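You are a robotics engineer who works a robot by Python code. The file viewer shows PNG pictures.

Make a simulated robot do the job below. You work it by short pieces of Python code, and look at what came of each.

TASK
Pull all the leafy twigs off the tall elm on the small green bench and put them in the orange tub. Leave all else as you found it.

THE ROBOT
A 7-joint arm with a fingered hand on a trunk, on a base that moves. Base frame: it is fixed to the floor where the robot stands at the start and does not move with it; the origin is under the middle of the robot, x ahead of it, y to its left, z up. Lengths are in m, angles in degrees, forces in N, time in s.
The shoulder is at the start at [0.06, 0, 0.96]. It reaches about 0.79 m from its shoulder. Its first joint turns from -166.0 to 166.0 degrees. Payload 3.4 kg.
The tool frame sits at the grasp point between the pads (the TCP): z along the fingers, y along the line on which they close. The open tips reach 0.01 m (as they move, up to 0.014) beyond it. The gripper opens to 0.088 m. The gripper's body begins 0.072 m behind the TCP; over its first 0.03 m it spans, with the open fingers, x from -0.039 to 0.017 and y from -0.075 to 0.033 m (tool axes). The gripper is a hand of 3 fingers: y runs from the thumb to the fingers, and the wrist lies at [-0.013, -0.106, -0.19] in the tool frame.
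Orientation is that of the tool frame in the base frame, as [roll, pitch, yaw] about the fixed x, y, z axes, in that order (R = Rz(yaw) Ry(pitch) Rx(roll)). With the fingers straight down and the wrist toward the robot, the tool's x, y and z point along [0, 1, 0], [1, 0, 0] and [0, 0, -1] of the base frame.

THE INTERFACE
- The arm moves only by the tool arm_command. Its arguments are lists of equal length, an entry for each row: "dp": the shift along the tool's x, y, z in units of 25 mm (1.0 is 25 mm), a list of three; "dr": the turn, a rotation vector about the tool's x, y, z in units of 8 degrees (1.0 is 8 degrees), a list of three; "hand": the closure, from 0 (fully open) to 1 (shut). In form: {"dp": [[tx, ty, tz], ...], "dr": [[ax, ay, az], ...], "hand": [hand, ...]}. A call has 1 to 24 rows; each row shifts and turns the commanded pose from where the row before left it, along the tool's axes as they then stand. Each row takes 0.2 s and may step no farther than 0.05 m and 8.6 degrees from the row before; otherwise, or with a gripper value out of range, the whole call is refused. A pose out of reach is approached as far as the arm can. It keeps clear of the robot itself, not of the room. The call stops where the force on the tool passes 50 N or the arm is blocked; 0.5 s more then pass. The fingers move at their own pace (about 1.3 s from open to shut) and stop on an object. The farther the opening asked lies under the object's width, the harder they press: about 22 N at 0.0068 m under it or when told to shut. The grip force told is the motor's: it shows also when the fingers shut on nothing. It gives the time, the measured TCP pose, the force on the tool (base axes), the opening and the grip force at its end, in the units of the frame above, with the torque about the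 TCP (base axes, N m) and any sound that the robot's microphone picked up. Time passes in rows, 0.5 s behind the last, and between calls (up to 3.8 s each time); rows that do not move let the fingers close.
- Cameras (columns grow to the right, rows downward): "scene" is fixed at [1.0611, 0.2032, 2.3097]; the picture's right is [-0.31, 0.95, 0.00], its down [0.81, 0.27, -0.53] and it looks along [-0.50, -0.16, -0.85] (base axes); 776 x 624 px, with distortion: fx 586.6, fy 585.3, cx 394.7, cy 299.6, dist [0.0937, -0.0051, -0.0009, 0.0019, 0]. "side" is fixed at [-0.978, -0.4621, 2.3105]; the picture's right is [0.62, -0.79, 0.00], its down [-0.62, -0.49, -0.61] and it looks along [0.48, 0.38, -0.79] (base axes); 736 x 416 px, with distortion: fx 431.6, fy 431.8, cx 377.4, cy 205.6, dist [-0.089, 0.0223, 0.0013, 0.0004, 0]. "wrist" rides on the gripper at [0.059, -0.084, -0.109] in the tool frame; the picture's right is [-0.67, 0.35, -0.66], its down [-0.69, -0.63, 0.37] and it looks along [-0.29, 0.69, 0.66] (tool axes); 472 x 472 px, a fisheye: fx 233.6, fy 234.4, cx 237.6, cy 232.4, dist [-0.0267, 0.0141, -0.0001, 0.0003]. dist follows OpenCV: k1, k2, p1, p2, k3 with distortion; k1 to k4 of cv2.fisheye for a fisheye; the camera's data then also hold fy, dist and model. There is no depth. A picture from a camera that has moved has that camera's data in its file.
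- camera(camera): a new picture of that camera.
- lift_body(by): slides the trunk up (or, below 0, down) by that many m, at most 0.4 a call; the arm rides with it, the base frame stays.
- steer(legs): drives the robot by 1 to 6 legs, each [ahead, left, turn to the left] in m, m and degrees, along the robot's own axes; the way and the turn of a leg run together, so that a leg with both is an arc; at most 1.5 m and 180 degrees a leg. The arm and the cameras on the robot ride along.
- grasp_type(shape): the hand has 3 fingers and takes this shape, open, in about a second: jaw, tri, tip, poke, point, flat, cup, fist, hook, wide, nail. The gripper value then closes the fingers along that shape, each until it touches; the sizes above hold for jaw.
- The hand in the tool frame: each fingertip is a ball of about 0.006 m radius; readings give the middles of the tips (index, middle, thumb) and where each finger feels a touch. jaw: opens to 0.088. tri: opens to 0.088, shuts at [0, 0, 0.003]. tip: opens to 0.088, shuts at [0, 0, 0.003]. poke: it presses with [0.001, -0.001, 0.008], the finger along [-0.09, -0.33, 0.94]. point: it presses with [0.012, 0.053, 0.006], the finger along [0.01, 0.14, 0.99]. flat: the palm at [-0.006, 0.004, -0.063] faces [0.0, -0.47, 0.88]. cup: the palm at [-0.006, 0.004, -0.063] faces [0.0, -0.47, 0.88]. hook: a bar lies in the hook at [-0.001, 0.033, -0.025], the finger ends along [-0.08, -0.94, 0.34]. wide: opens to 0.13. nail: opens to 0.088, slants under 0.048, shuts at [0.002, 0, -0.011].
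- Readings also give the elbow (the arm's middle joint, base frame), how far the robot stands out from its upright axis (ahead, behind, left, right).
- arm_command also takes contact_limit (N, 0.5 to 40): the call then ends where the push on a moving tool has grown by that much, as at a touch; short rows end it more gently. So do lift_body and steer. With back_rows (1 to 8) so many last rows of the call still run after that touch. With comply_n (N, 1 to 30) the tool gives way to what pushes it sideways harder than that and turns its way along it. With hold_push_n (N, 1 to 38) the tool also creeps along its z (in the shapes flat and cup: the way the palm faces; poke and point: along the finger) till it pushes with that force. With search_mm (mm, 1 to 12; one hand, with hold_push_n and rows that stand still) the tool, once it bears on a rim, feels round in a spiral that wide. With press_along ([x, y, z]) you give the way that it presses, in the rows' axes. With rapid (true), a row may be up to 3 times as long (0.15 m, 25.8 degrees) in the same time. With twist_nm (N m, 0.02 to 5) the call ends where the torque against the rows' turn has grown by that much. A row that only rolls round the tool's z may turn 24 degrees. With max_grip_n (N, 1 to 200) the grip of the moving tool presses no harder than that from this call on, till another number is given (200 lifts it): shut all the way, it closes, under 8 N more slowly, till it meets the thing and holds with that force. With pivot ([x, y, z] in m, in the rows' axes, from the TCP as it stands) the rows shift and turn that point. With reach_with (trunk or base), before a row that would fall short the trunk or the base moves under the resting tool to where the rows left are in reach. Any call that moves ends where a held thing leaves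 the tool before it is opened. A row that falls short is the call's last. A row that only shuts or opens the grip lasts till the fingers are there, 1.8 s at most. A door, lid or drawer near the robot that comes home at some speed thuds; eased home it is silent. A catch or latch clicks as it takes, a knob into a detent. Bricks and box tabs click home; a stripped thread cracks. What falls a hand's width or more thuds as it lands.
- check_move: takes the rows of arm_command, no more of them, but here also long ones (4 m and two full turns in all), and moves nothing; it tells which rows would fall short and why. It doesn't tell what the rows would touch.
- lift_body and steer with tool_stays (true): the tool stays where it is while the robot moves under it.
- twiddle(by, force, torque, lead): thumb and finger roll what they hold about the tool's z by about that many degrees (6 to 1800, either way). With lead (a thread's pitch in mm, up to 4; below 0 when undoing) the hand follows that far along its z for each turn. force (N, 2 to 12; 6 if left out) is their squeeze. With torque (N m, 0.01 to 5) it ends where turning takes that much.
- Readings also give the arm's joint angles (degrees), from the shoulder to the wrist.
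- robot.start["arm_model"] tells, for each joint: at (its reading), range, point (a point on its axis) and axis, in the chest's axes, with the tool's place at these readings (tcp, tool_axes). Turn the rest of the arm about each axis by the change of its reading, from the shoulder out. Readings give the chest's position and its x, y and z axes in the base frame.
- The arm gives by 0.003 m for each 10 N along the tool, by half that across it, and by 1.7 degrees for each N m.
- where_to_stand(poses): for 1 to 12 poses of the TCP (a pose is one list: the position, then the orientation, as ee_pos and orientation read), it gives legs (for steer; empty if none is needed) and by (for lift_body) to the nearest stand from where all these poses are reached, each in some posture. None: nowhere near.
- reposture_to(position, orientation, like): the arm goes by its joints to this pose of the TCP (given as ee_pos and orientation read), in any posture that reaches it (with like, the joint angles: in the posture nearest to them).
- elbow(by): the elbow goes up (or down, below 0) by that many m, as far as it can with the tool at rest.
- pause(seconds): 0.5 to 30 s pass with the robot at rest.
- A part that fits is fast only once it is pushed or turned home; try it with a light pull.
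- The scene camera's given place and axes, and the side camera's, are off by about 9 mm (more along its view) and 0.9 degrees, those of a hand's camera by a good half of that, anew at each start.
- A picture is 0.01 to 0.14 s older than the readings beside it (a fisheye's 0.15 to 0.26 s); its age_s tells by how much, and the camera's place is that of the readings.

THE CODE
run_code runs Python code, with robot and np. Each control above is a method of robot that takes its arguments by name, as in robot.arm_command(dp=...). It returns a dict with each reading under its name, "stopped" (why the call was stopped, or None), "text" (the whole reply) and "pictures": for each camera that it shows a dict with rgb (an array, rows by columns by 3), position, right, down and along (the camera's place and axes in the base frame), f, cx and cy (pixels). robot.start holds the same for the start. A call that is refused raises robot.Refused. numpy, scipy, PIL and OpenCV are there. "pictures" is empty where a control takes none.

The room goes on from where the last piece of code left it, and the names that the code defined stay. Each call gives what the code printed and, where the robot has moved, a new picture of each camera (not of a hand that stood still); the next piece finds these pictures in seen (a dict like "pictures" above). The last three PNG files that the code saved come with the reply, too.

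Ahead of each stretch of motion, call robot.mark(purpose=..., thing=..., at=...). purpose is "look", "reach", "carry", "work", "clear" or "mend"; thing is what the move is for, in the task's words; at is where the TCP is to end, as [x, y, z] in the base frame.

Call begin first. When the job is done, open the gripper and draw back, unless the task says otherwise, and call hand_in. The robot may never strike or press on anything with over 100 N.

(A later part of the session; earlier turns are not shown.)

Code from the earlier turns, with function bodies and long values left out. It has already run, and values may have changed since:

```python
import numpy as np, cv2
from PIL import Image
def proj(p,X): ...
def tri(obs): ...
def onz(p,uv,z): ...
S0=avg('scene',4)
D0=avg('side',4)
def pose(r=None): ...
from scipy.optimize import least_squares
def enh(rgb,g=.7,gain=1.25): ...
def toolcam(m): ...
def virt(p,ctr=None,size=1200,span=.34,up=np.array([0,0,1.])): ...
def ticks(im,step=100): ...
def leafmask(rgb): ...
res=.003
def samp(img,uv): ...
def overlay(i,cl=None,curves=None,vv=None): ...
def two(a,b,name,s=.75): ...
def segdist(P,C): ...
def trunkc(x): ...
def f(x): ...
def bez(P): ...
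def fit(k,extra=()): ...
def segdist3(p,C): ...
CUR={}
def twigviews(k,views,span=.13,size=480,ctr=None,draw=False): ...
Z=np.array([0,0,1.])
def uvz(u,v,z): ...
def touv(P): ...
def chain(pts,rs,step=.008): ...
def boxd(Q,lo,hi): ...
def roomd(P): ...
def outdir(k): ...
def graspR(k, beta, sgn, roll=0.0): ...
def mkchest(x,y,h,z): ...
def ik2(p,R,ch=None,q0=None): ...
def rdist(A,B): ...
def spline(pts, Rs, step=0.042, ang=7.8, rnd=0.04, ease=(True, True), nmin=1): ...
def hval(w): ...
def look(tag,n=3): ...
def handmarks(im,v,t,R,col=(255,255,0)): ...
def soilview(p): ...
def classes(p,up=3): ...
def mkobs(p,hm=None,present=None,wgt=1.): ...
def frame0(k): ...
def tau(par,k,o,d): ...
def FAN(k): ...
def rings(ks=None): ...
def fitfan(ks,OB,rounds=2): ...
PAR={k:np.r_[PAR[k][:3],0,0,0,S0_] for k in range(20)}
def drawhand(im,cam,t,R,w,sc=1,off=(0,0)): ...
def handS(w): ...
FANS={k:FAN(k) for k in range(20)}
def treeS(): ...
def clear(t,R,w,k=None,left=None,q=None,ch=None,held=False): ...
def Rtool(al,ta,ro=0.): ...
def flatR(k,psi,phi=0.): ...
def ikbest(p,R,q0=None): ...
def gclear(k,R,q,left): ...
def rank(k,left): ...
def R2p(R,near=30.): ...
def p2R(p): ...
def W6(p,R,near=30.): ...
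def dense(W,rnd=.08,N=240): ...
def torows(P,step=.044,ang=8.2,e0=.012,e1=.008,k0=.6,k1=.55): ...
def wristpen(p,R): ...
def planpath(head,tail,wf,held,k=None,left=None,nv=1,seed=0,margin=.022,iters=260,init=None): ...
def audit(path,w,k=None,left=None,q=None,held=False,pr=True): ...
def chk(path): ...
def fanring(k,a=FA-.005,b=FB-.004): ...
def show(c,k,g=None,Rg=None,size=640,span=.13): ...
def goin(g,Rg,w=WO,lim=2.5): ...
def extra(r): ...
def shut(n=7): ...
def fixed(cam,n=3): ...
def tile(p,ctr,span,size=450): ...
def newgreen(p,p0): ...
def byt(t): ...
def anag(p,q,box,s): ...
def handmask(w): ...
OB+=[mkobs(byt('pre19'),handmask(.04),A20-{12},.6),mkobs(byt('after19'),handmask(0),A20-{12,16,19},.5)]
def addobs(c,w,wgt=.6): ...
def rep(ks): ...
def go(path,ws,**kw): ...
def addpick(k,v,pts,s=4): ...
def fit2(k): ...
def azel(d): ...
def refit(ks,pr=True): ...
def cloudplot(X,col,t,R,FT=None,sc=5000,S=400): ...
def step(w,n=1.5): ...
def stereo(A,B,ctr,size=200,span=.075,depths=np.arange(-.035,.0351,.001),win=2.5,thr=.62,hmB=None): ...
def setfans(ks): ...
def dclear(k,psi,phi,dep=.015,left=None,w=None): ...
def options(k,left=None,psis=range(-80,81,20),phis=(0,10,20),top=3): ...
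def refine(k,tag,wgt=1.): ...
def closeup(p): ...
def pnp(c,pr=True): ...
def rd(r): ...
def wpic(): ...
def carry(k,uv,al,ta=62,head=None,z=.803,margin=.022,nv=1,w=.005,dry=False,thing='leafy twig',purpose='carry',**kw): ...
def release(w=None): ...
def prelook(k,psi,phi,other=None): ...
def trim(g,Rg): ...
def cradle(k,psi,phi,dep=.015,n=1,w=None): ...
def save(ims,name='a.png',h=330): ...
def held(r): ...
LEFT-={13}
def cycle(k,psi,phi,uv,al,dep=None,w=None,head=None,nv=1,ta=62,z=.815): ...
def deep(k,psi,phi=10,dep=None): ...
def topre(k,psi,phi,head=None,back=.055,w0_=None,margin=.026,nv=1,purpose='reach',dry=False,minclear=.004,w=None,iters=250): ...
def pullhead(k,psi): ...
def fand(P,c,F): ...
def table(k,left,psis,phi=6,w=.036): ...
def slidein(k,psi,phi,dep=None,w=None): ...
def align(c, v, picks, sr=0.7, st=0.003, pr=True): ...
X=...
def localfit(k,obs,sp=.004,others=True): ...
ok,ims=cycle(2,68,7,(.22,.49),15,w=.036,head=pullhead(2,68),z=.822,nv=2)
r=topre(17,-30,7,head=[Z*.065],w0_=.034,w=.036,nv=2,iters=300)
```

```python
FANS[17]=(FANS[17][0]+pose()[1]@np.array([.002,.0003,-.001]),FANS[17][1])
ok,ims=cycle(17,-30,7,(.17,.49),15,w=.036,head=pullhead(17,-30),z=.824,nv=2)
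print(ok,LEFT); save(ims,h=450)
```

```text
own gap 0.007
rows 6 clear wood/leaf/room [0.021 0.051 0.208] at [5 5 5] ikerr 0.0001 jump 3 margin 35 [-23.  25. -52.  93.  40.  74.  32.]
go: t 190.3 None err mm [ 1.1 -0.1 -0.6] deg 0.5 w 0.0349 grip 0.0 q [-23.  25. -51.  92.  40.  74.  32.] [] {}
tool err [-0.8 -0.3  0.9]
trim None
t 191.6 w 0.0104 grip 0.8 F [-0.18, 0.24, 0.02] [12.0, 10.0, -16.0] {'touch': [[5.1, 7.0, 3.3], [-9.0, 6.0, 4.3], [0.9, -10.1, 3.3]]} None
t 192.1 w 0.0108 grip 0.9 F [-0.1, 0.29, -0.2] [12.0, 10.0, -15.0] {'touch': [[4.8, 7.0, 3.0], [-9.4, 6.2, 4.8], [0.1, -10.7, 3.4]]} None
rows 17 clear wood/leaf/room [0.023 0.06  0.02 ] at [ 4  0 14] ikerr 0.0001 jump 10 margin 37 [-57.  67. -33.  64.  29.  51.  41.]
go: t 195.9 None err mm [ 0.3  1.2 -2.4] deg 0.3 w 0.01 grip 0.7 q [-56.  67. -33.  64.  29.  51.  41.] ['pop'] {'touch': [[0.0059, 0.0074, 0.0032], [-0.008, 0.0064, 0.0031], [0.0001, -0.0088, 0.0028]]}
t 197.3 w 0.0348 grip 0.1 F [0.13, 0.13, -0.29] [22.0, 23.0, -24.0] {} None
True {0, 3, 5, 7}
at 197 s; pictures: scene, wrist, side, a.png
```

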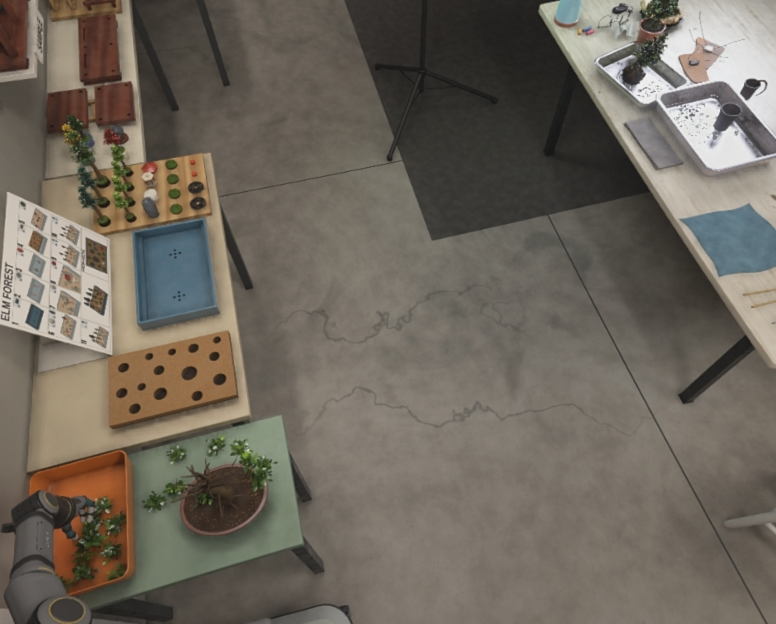

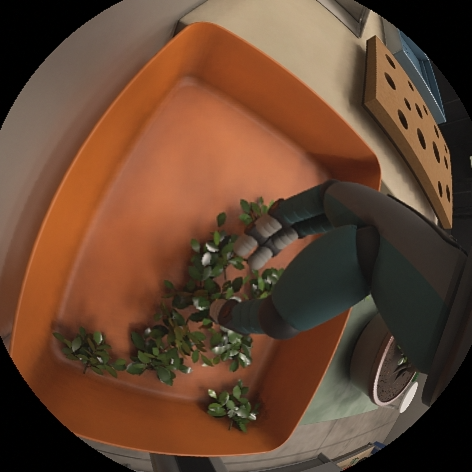

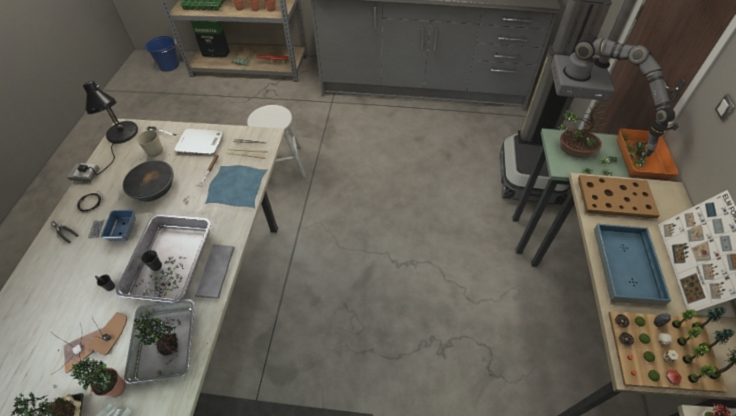

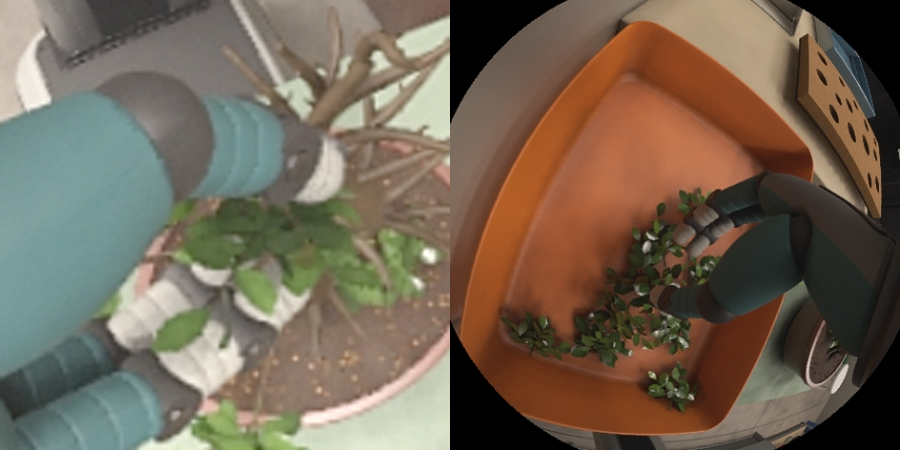

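```python
ctr=np.mean([FANS[k][0] for k in LEFT],0)
ims=[]
for tg in ('pre10','pre2','pre17','pre15'):
    c=byt(tg); v=virt(c,ctr,700,.20); im=enh(v['rgb'],.62,1.35).copy()
    for k in LEFT:
        cv2.polylines(im,[proj(v,fanring(k)).astype(np.int32)],False,(0,255,255),1,cv2.LINE_AA)
        for u in proj(v,CUR[k][::2]): cv2.circle(im,(int(u[0]),int(u[1])),1,(255,0,255),-1)
        u=proj(v,FANS[k][0])[0]; cv2.putText(im,str(k),(int(u[0]),int(u[1])),0,.7,(255,255,0),2)
    cv2.putText(im,tg,(4,18),0,.6,(255,255,0),2); ims.append(im)
Image.fromarray(np.vstack([np.hstack(ims[:2]),np.hstack(ims[2:])])).save('a.png')
for k in (3,0,5,7):
    print('centre',k,touv(FANS[k][0]).round(3),azel(FANS[k][1][:,0]),np.degrees(PAR[k][3:6]).round())
    for phi in (-10,0,8,16): 
        print(' phi',phi,end=' '); table(k,LEFT,range(-75,46,15),phi=phi,w=.034)
```

```text
centre 3 [0.128 0.086 0.936] [173.  12.] [ 1. -3.  3.]
 phi -10 3 left []  -75:(30,-13,44 m40 y-74) -60:(39,2,46 m27 y-60)
 phi 0 3 left []  -75:(27,-13,50 m49 y-75) -60:(37,0,52 m36 y-61) -45:(44,12,56 m19 y-47)
 phi 8 3 left []  -75:(26,-13,55 m49 y-76) -60:(36,-2,58 m43 y-62) -45:(43,9,62 m28 y-48)
 phi 16 3 left []  -75:(25,-12,60 m47 y-77) -60:(36,-3,64 m50 y-63) -45:(43,8,66 m37 y-48) -30:(45,19,67 m17 y-34)
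centre 0 [0.18  0.041 0.92 ] [134.   7.] [8. 4. 4.]
 phi -10 0 left []  -75:(40,6,28 m19 y-116) -60:(42,7,30 m34 y-101) -45:(42,9,33 m38 y-86) -30:(41,10,35 m28 y-71) -15:(40,11,38 m13 y-57)
 phi 0 0 left []  -75:(38,2,34 m16 y-117) -60:(41,4,36 m31 y-101) -45:(41,6,40 m43 y-87) -30:(39,7,43 m36 y-72) -15:(38,9,45 m23 y-58)
 phi 8 0 left []  -75:(37,0,39 m14 y-117) -60:(39,2,42 m28 y-102) -45:(40,4,45 m41 y-87) -30:(39,5,47 m43 y-73) -15:(36,6,48 m31 y-58) 0:(34,7,49 m15 y-44)
 phi 16 0 left []  -75:(37,-2,44 m14 y-118) -60:(38,0,48 m27 y-103) -45:(39,2,50 m39 y-88) -30:(38,4,51 m50 y-73) -15:(36,4,52 m39 y-59) 0:(33,5,53 m26 y-44)
centre 5 [0.218 0.05  0.961] [110.   5.] [ 3.  4. -3.]
 phi -10 5 left []  -60:(27,0,70 m0 y-127) -45:(28,0,71 m15 y-112) -30:(27,0,73 m29 y-97) -15:(26,-2,74 m30 y-83) 0:(26,-4,75 m20 y-69) 15:(26,-8,74 m8 y-54)
 phi 0 5 left []  -45:(31,-3,78 m13 y-112) -30:(30,-2,79 m27 y-98) -15:(29,-1,81 m36 y-83) 0:(28,0,82 m28 y-69) 15:(29,-4,81 m16 y-54) 30:(28,-8,80 m1 y-40)
 phi 8 5 left []  -45:(32,-5,84 m12 y-113) -30:(31,-4,85 m26 y-98) -15:(31,-2,87 m37 y-83) 0:(30,0,87 m34 y-69) 15:(30,0,87 m23 y-54) 30:(30,-4,86 m11 y-40)
 phi 16 5 left []  -60:(32,-6,88 m1 y-128) -45:(30,-6,89 m13 y-113) -30:(28,-5,90 m26 y-98) -15:(27,-2,91 m36 y-84) 0:(28,0,91 m40 y-69) 15:(31,0,91 m30 y-54) 30:(32,0,90 m20 y-40) 45:(31,-3,90 m7 y-25)
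centre 7 [0.179 0.061 0.988] [137.   8.] [ 4.  1. -2.]
 phi -10 7 left []  -75:(16,-14,96 m13 y-112) -60:(20,-10,97 m29 y-98) -45:(23,-8,97 m35 y-83) -30:(24,-6,98 m24 y-69) -15:(21,-3,99 m11 y-55)
 phi 0 7 left []  -75:(15,-16,101 m11 y-113) -60:(20,-13,102 m27 y-98) -45:(23,-10,103 m40 y-84) -30:(24,-7,104 m32 y-70) -15:(22,-5,106 m19 y-55) 0:(21,-2,107 m0 y-41)
 phi 8 7 left []  -75:(14,-19,105 m12 y-114) -60:(20,-15,107 m26 y-99) -45:(24,-11,108 m39 y-84) -30:(24,-9,110 m38 y-70) -15:(24,-5,112 m26 y-56) 0:(23,-1,113 m11 y-42)
 phi 16 7 left []  -75:(14,-18,111 m13 y-115) -60:(20,-15,112 m26 y-100) -45:(25,-11,114 m38 y-85) -30:(25,-8,116 m44 y-70) -15:(25,-3,117 m32 y-56) 0:(26,0,118 m20 y-42)
at 197 s; pictures: a.png
```

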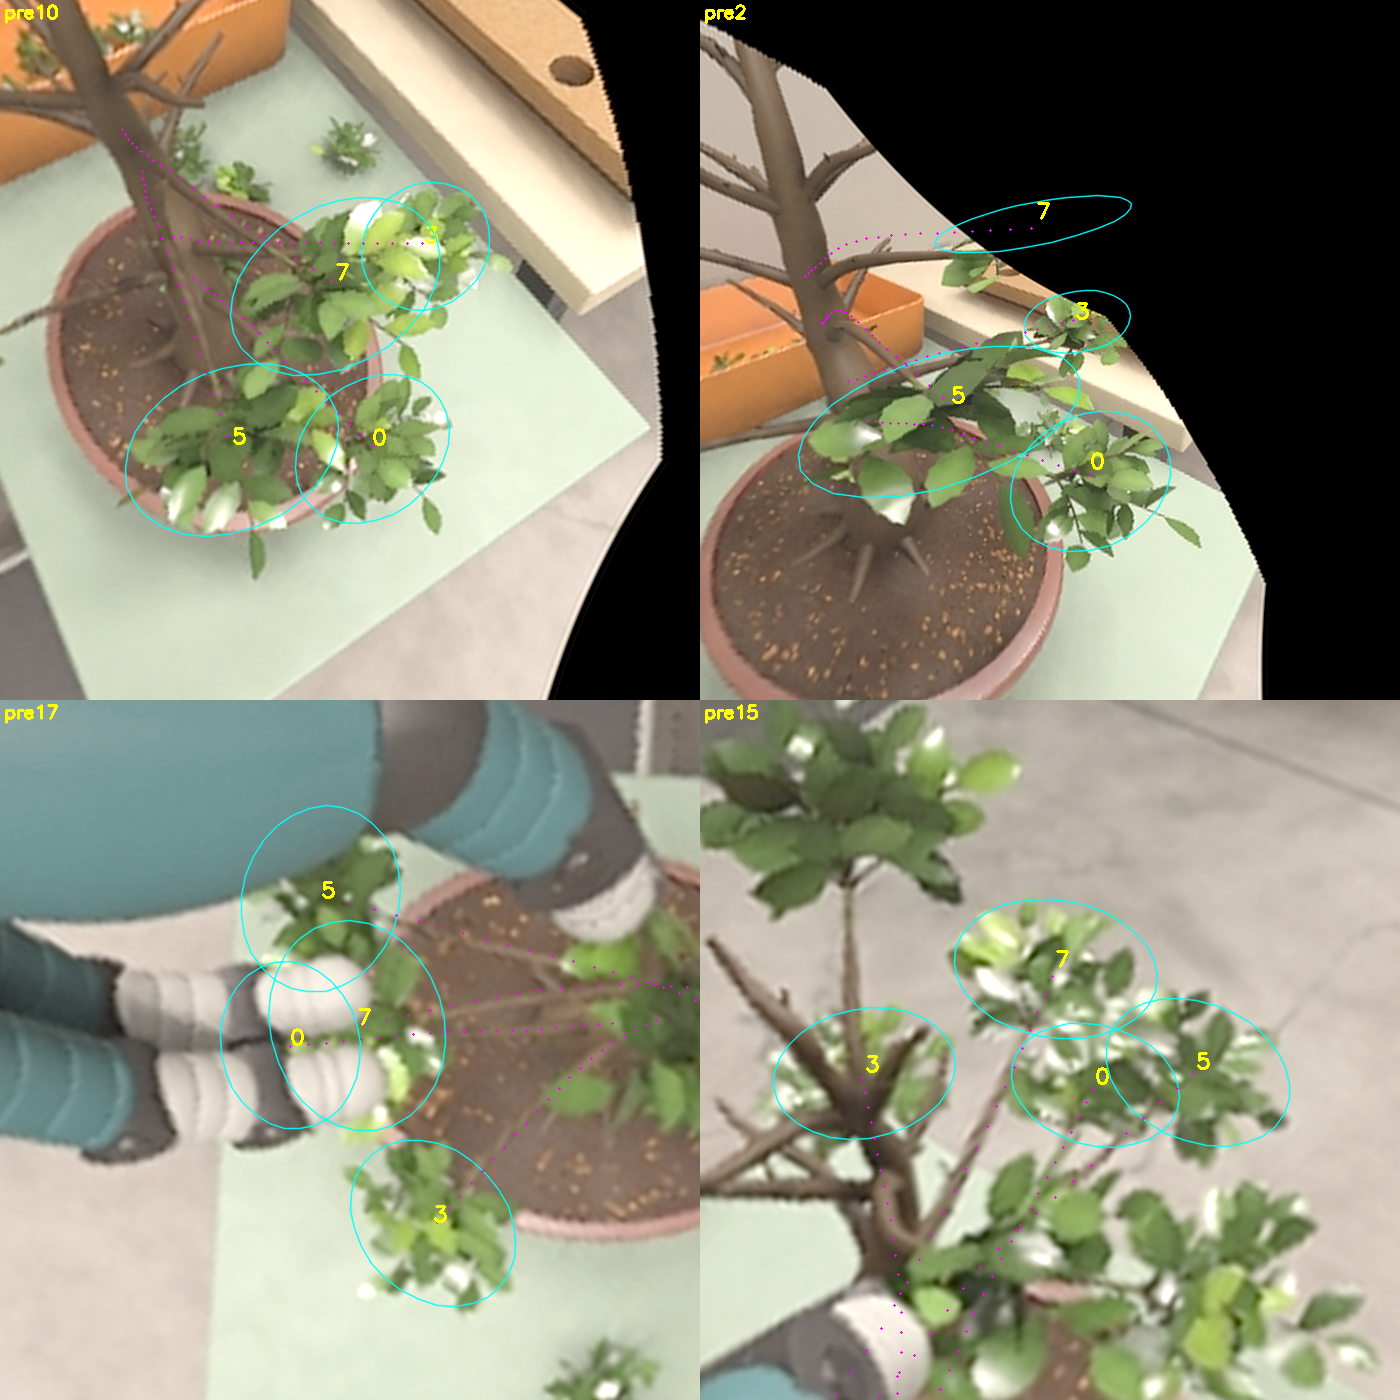

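```python
for phi in (-10,0,8,16): 
    print(' phi',phi,end=' '); table(5,{5,7},range(-30,61,15),phi=phi,w=.034)
for phi in (0,8,16): 
    print(' phi',phi,end=' '); table(7,{5,7},range(-30,31,10),phi=phi,w=.034)
for phi in (-10,-5,0): 
    print(' phi',phi,end=' '); table(0,{0,5,7},range(-50,1,10),phi=phi,w=.034)
for phi in (8,12,16): 
    print(' phi',phi,end=' '); table(3,LEFT,range(-50,-25,5),phi=phi,w=.036)
```

```text
phi -10 5 left []  -30:(27,0,73 m29 y-97) -15:(26,0,74 m30 y-83) 0:(26,1,75 m20 y-69) 15:(26,2,74 m8 y-54)
 phi 0 5 left []  -30:(30,-2,79 m27 y-98) -15:(29,-1,81 m36 y-83) 0:(28,0,82 m28 y-69) 15:(29,1,81 m16 y-54) 30:(28,1,80 m1 y-40)
 phi 8 5 left []  -30:(31,-4,85 m26 y-98) -15:(31,-2,87 m37 y-83) 0:(30,0,87 m34 y-69) 15:(30,1,87 m23 y-54) 30:(30,1,86 m11 y-40)
 phi 16 5 left []  -30:(28,-5,90 m26 y-98) -15:(27,-2,91 m36 y-84) 0:(28,0,91 m40 y-69) 15:(31,0,91 m30 y-54) 30:(32,0,90 m20 y-40) 45:(31,-1,90 m7 y-25)
 phi 0 7 left []  -30:(24,-7,104 m32 y-70) -20:(23,-6,105 m24 y-60) -10:(22,-4,106 m14 y-51) 0:(21,-2,107 m0 y-41)
 phi 8 7 left []  -30:(24,-9,110 m38 y-70) -20:(24,-7,111 m30 y-60) -10:(23,-3,112 m21 y-51) 0:(23,-1,113 m11 y-42)
 phi 16 7 left []  -30:(25,-8,116 m44 y-70) -20:(25,-5,117 m36 y-61) -10:(25,-1,117 m28 y-51) 0:(26,0,118 m20 y-42) 10:(26,0,118 m9 y-32)
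 phi -10 0 left []  -50:(42,8,32 m41 y-91) -40:(41,9,34 m35 y-81) -30:(41,10,35 m28 y-71) -20:(40,11,37 m19 y-62) -10:(39,11,39 m6 y-52)
 phi -5 0 left []  -50:(42,6,35 m41 y-91) -40:(41,8,37 m39 y-81) -30:(40,9,39 m32 y-72) -20:(39,10,41 m23 y-62) -10:(38,10,42 m12 y-53)
 phi 0 0 left []  -50:(41,5,39 m39 y-92) -40:(41,6,41 m43 y-82) -30:(39,7,43 m36 y-72) -20:(38,8,44 m28 y-62) -10:(37,9,45 m18 y-53)
 phi 8 3 left []  -50:(41,5,60 m34 y-52) -45:(43,9,61 m28 y-48) -40:(45,13,62 m21 y-43)
 phi 12 3 left []  -50:(41,5,63 m38 y-53) -45:(43,9,63 m33 y-48) -40:(45,13,64 m27 y-43) -35:(45,16,64 m19 y-39)
 phi 16 3 left []  -50:(41,4,65 m42 y-53) -45:(43,8,65 m37 y-48) -40:(45,12,66 m32 y-44) -35:(45,16,66 m26 y-39) -30:(45,19,67 m17 y-34)
at 197 s; pictures: none, as the robot has not moved
```

```python
r=topre(3,-38,12,head=[Z*.065],w0_=.034,w=.036,nv=2,iters=350)
if r:
    im=prelook(3,-38,12,['pre17','pre10']); Image.fromarray(im).save('a.png')
    for obs in ([OB[-1]],OB[:-1]):
        x=localfit(3,obs); print(len(obs),((x-PAR[3][:3])*1000).round(1),'tool',((x-PAR[3][:3])@pose()[1]*1000).round(1))
```

```text
rows 17 clear wood/leaf/room [0.028 0.019 0.02 ] at [ 7 13  0] ikerr 0.0001 jump 9 margin 19 [ 15.  68. -31.  45.  54.  95.  32.]
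go: t 201.7 None err mm [0.3 2.  2.7] deg 0.2 w 0.0363 grip 0.0 q [ 15.  68. -32.  46.  55.  95.  32.] [] {}
refined 3 moved mm [ 0.2  0.1 -0.2] axis [173.  10.] rot [ 2. -0.  4.]
clear (array([0.0455, 0.0129, 0.0631]), np.float64(20.656217222720407))
1 [-3.8  2.   3.8] tool [ 1.7 -1.9 -5.2]
28 [0.1 0.  0.1] tool [-0.1 -0.1  0. ]
at 202 s; pictures: scene, wrist, side, a.png
```

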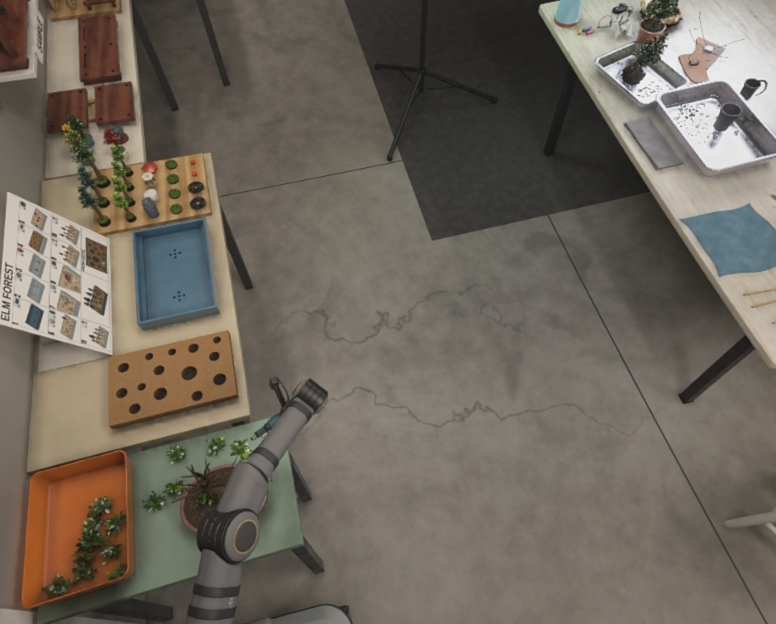

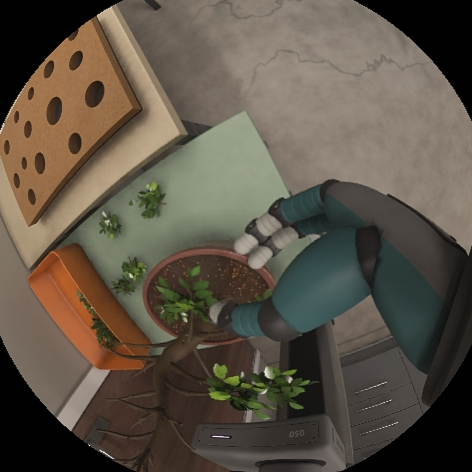

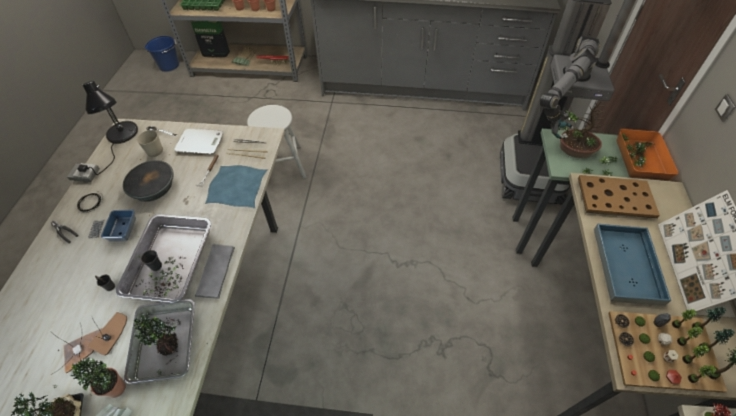

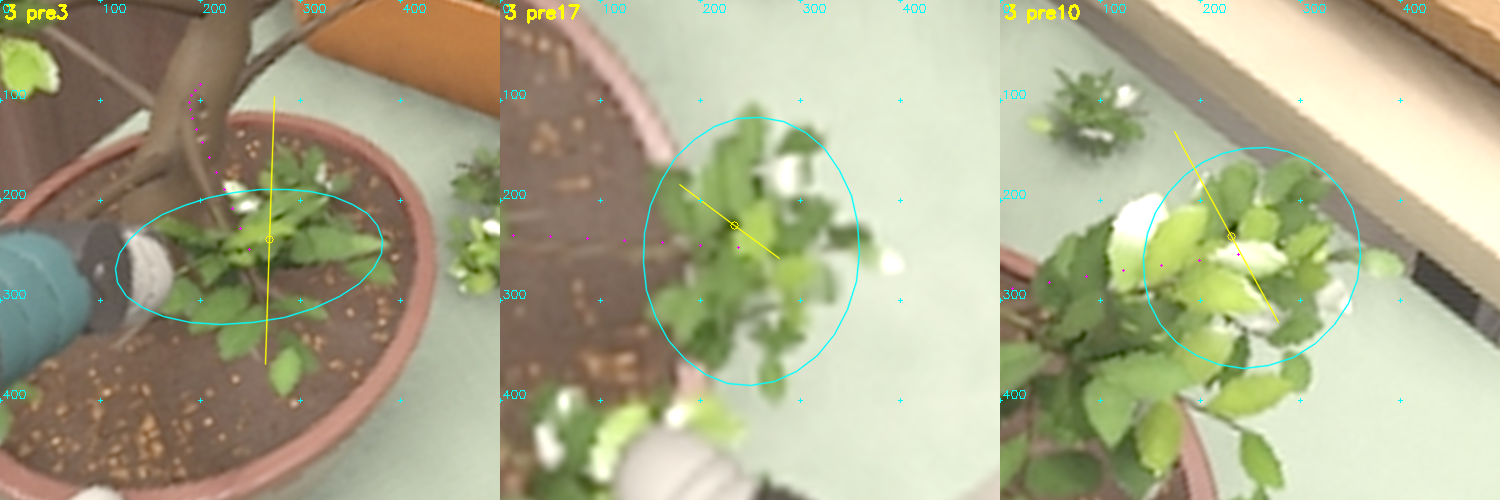

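```python
ok,ims=cycle(3,-38,12,(.15,.48),15,w=.036,head=pullhead(3,-38),z=.826,nv=2)
print(ok,LEFT); save(ims,h=450)
```

```text
own gap 0.007
rows 6 clear wood/leaf/room [0.047 0.015 0.064] at [5 5 5] ikerr 0.0001 jump 6 margin 20 [  6.  62. -32.  62.  56.  89.  29.]
go: t 203.3 None err mm [-0.6 -3.  -1.6] deg 0.3 w 0.0363 grip 0.0 q [  7.  61. -31.  62.  54.  88.  30.] [] {}
tool err [2.3 1.2 2.2]
trim [-1.6 -0.8  0. ]
t 204.1 w 0.0241 grip 0.1 F None [18.0, 15.0, -18.0] {} None
t 204.8 w 0.0158 grip 1.6 F [-0.59, 0.19, 0.11] [14.0, 12.0, -17.0] {'touch': [None, [-8.4, 7.1, 1.5], [1.6, -9.9, 3.3]]} None
rows 18 clear wood/leaf/room [0.023 0.017 0.03 ] at [ 6  0 15] ikerr 0.0002 jump 19 margin 21 [-53.  69. -33.  59.  29.  54.  40.]
go: t 209.1 None err mm [ 3.9 -1.  -1.6] deg 0.1 w 0.0147 grip 1.1 q [-52.  69. -31.  58.  27.  54.  41.] ['pop'] {'touch': [[0.0046, 0.0098, 0.0023], [-0.0077, 0.0071, 0.0029], [0.0005, -0.0121, 0.0033]]}
t 210.5 w 0.0348 grip 0.0 F [0.0, -0.42, -0.37] [23.0, 23.0, -23.0] {} None
True {0, 5, 7}
at 211 s; pictures: scene, wrist, side, a.png
```

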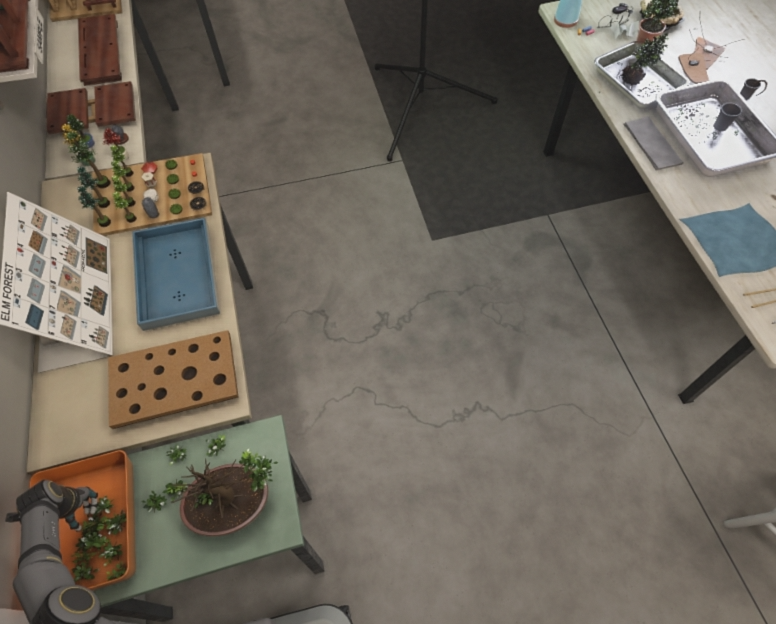

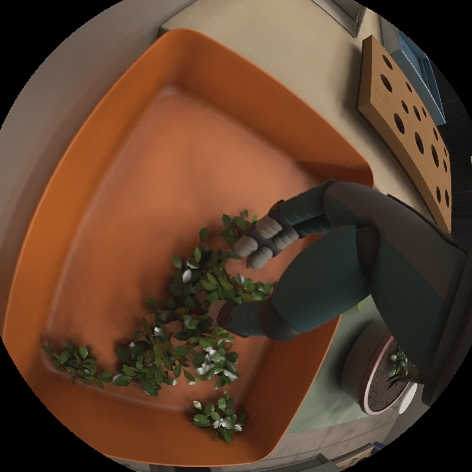

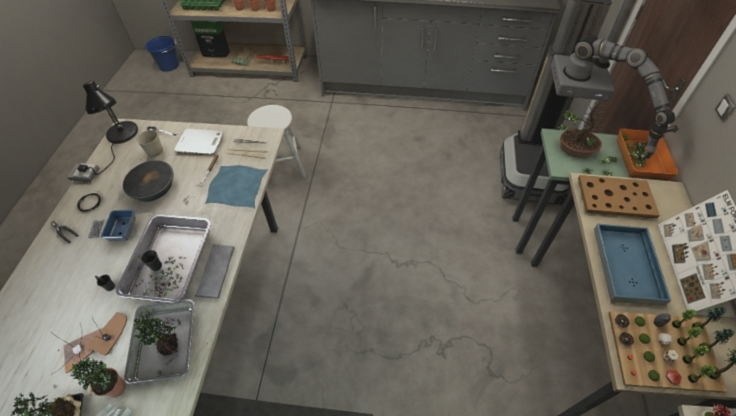

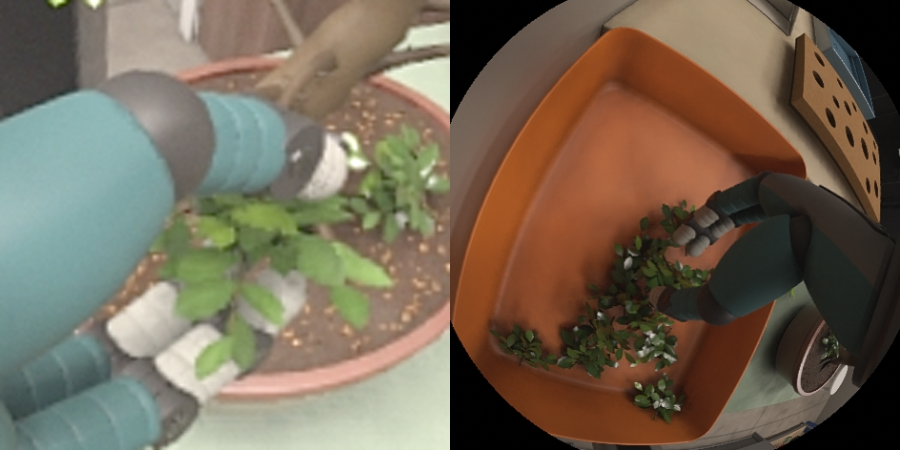

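```python
r=topre(0,-22,-4,head=[Z*.065],w0_=.034,w=.034,nv=2,iters=350)
if r:
    im=prelook(0,-22,-4,['pre2','pre10']); Image.fromarray(im).save('a.png')
    for k in (0,5,7):
      for obs in ([OB[-1]],OB[:-1]):
        x=localfit(k,obs); print(k,len(obs),((x-PAR[k][:3])*1000).round(1),'tool',((x-PAR[k][:3])@pose()[1]*1000).round(1))
```

```text
rows 20 clear wood/leaf/room [0.026 0.018 0.028] at [ 9 16  0] ikerr 0.0002 jump 17 margin 2 [ 26.  65. -29.  68.  65.  96.  25.]
go: t 215.6 None err mm [-2.   1.1  2.3] deg 0.3 w 0.0344 grip 0.1 q [ 24.  65. -32.  68.  68.  97.  25.] [] {}
refined 0 moved mm [ 0.1  0.2 -0.8] axis [135.   5.] rot [10.  1.  5.]
clear (array([0.041 , 0.0105, 0.0385]), np.float64(24.78234535638285))
0 1 [-1.6  4.3 -0.2] tool [-0.3  0.4 -4.6]
0 29 [ 0.1 -0.1  0.5] tool [-0.  -0.5  0.1]
5 1 [ 2.7  0.4 -0.2] tool [-2.7 -0.2  0.7]
5 29 [-0.1 -0.1 -0.1] tool [0.1 0.1 0.1]
7 1 [ 0.4 -1.2 -1.6] tool [-0.1  1.5  1.3]
7 29 [0.1 0.1 0.3] tool [-0.1 -0.3 -0.1]
at 216 s; pictures: scene, wrist, side, a.png
```

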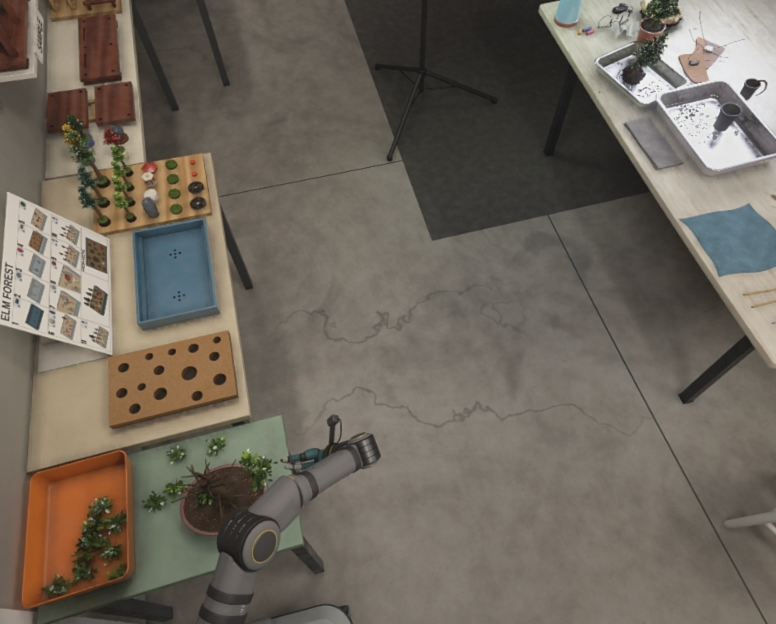

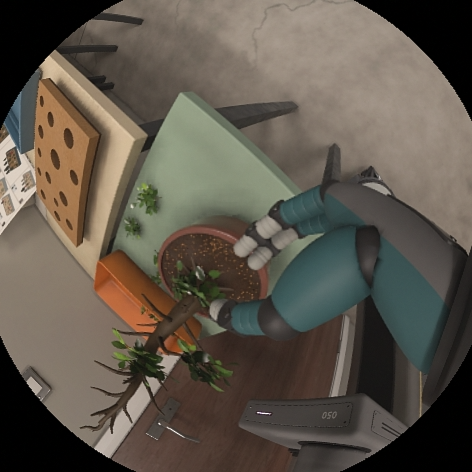

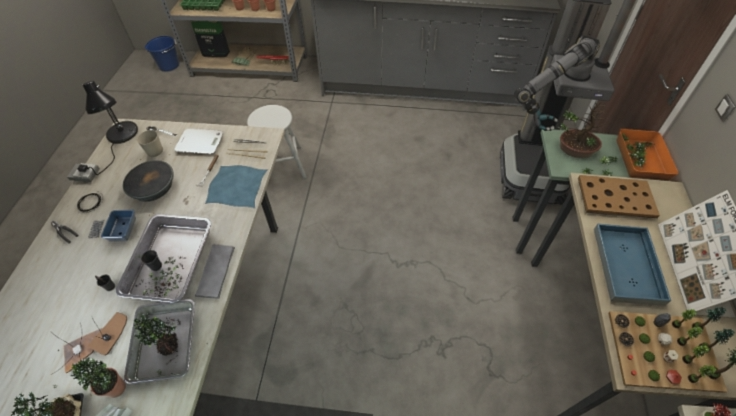

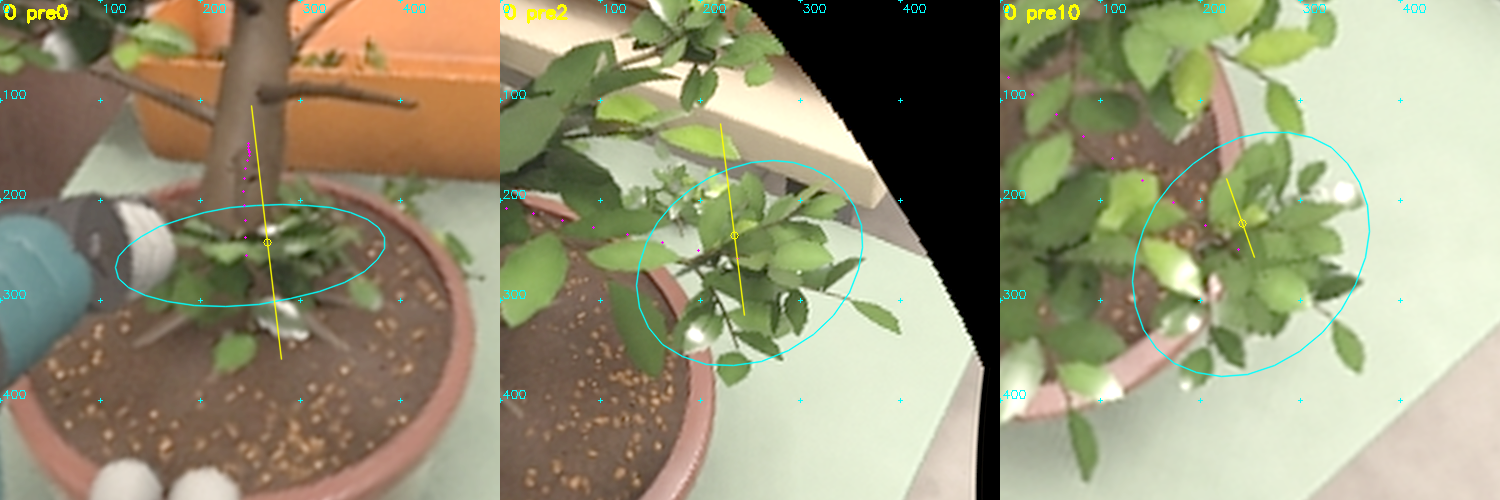

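```python
FANS[0]=(FANS[0][0]+pose()[1]@np.array([.0005,.0005,-.0015]),FANS[0][1])
ok,ims=cycle(0,-22,-4,(.19,.51),15,w=.034,head=[FANS[0][1][:,0]*.05],z=.828,nv=2)
print(ok,LEFT); save(ims,h=450)
```

```text
own gap 0.006
rows 6 clear wood/leaf/room [0.043 0.013 0.04 ] at [5 5 5] ikerr 0.0001 jump 3 margin 17 [ 18.  63. -31.  76.  70.  95.  24.]
go: t 217.1 None err mm [ 1.9 -3.1  1.2] deg 0.3 w 0.0344 grip 0.1 q [ 19.  63. -29.  77.  69.  94.  24.] [] {}
tool err [-0.3 -1.1  3.6]
trim None
t 219.9 w 0.0 grip 0.8 F [0.09, 0.0, -0.02] [6.0, 4.0, -3.0] {'heard': 'pop, thud, thud'} None
NOT HELD
False {0, 5, 7}
at 220 s; pictures: scene, wrist, side, a.png
```

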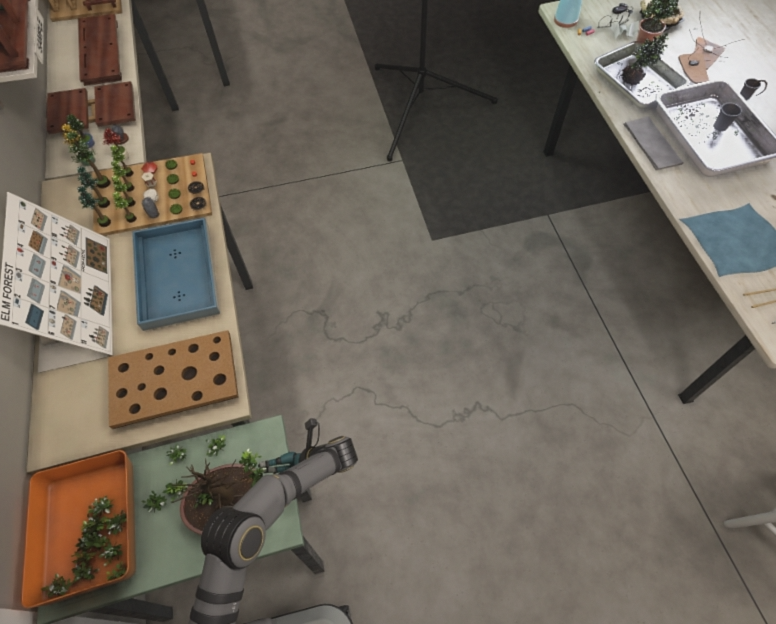

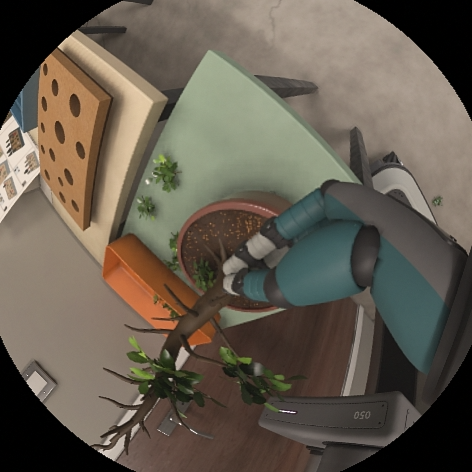

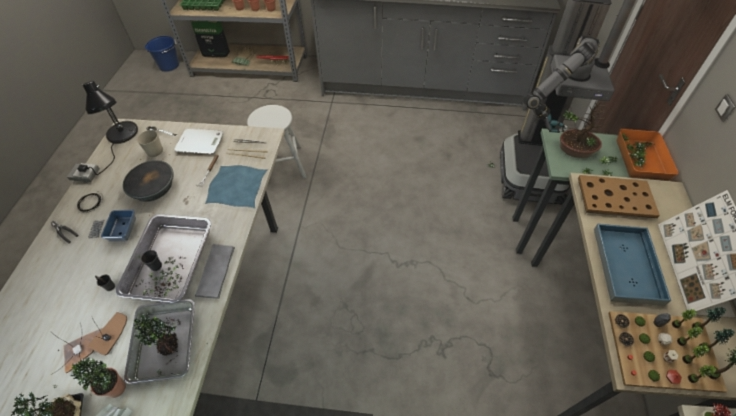

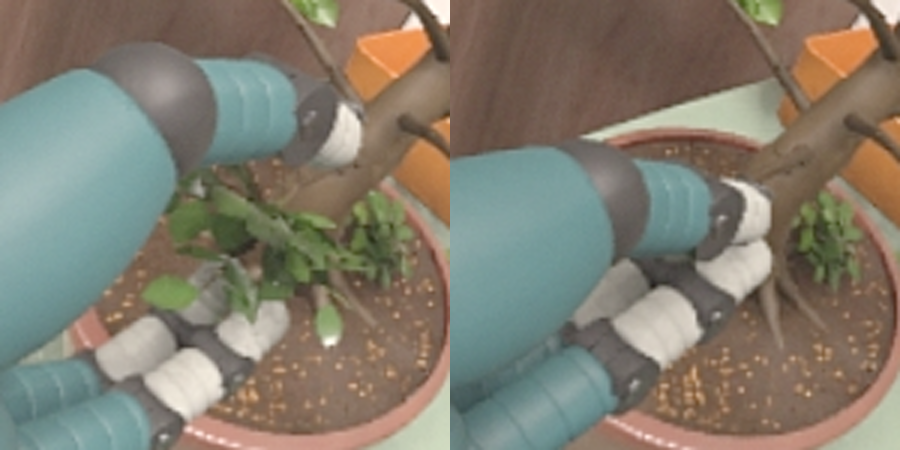

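```python
LEFT.discard(0)
c=look('after0',3); addobs(c,0.0,1.)
sd=fixed('side',4); sc=fixed('scene',3)
print('new green side',newgreen(sd,S0)); print('scene',newgreen(sc,D0))
X,res=tri([(sd,np.array([491.,165.])),(c,np.array([437.,202.]))]); print(X,res,onz(sd,np.array([491.,165.]),.01),onz(c,np.array([437.,202.]),.01))
for k in (5,7):
    for obs in ([OB[-1]],OB[-2:],OB[-4:],OB[:-4]):
        x=localfit(k,obs); print(k,len(obs),((x-PAR[k][:3])*1000).round(1),'fan',((x-PAR[k][:3])@FANS[k][1]*1000).round(1))
ctr=np.mean([FANS[k][0] for k in LEFT],0); ims=[]
for tg in ('after0','pre0','pre3','pre10'):
    cc=byt(tg); v=virt(cc,ctr,700,.14); im=enh(v['rgb'],.62,1.35).copy()
    for k in LEFT:
        cv2.polylines(im,[proj(v,fanring(k)).astype(np.int32)],False,(0,255,255),1,cv2.LINE_AA)
        for u in proj(v,CUR[k][::2]): cv2.circle(im,(int(u[0]),int(u[1])),1,(255,0,255),-1)
        u=proj(v,FANS[k][0])[0]; cv2.putText(im,str(k),(int(u[0]),int(u[1])),0,.7,(255,255,0),2)
    cv2.putText(im,tg,(4,18),0,.6,(255,255,0),2); ims.append(im)
Image.fromarray(np.vstack([np.hstack(ims[:2]),np.hstack(ims[2:])])).save('a.png')
```

```text
Traceback (most recent call last):
  File "code105", line 4, in <module>
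    print('new green side',newgreen(sd,S0)); print('scene',newgreen(sc,D0))
                           ~~~~~~~~^^^^^^^
  File "code43", line 5, in newgreen
    d=gi(p['rgb'])-gi(p0['rgb']); lab,n=ndi.label(d>.07); out=[]
      ~~~~~~~~~~~~^~~~~~~~~~~~~~
ValueError: operands could not be broadcast together with shapes (416,736) (624,776)
at 220 s; pictures: none, as the robot has not moved
```

```python
print('new green side',newgreen(sd,D0)); print('scene',newgreen(sc,S0))
X,res=tri([(sd,np.array([491.,165.])),(c,np.array([437.,202.]))]); print(X,res,onz(sd,np.array([491.,165.]),.01),onz(c,np.array([437.,202.]),.01))
for k in (5,7):
    for obs in ([OB[-1]],OB[-2:],OB[-4:],OB[:-4]):
        x=localfit(k,obs); print(k,len(obs),((x-PAR[k][:3])*1000).round(1),'fan',((x-PAR[k][:3])@FANS[k][1]*1000).round(1))
ctr=np.mean([FANS[k][0] for k in LEFT],0); ims=[]
for tg in ('after0','pre0','pre3','pre10'):
    cc=byt(tg); v=virt(cc,ctr,700,.14); im=enh(v['rgb'],.62,1.35).copy()
    for k in LEFT:
        cv2.polylines(im,[proj(v,fanring(k)).astype(np.int32)],False,(0,255,255),1,cv2.LINE_AA)
        for u in proj(v,CUR[k][::2]): cv2.circle(im,(int(u[0]),int(u[1])),1,(255,0,255),-1)
        u=proj(v,FANS[k][0])[0]; cv2.putText(im,str(k),(int(u[0]),int(u[1])),0,.7,(255,255,0),2)
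    cv2.putText(im,tg,(4,18),0,.6,(255,255,0),2); ims.append(im)
Image.fromarray(np.vstack([np.hstack(ims[:2]),np.hstack(ims[2:])])).save('a.png')
```

```text
new green side [(np.float64(552.5), np.float64(120.6), 90, 0.18), (np.float64(630.7), np.float64(150.9), 962, 0.75), (np.float64(590.4), np.float64(141.2), 118, 0.52), (np.float64(606.5), np.float64(159.1), 97, 0.26), (np.float64(490.8), np.float64(164.6), 20, 0.13), (np.float64(586.2), np.float64(170.3), 29, 0.21), (np.float64(606.2), np.float64(172.0), 33, 0.19)]
scene [(np.float64(219.5), np.float64(440.6), 144, 0.38), (np.float64(174.6), np.float64(451.4), 20, 0.13), (np.float64(105.2), np.float64(543.0), 6692, 0.79), (np.float64(294.1), np.float64(457.6), 111, 0.19), (np.float64(177.2), np.float64(488.1), 171, 0.43), (np.float64(205.7), np.float64(499.3), 135, 0.53)]
[1.2236 0.2151 0.0086] [array([0.1, 0.1]), array([0.2, 0.1])] [1.2228 0.2159 0.01  ] [1.2225 0.2134 0.01  ]
5 1 [ 2.8 -0.5 -1.8] fan [-1.6 -2.4 -1.7]
5 2 [ 3.5 -0.6 -1.5] fan [-1.9 -3.1 -1.3]
5 4 [-1.   1.5 -0. ] fan [ 1.7  0.4 -0.2]
5 27 [ 0.1 -0.2 -0. ] fan [-0.2 -0.  -0. ]
7 1 [-0.5 -0.5 -1.6] fan [-0.2  0.7 -1.6]
7 2 [ 0.1 -1.  -1.6] fan [-0.9  0.6 -1.5]
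7 4 [-1.4  0.3 -1.4] fan [ 1.   0.7 -1.5]
7 27 [0.6 0.2 0.9] fan [-0.2 -0.6  1. ]
at 220 s; pictures: a.png
```

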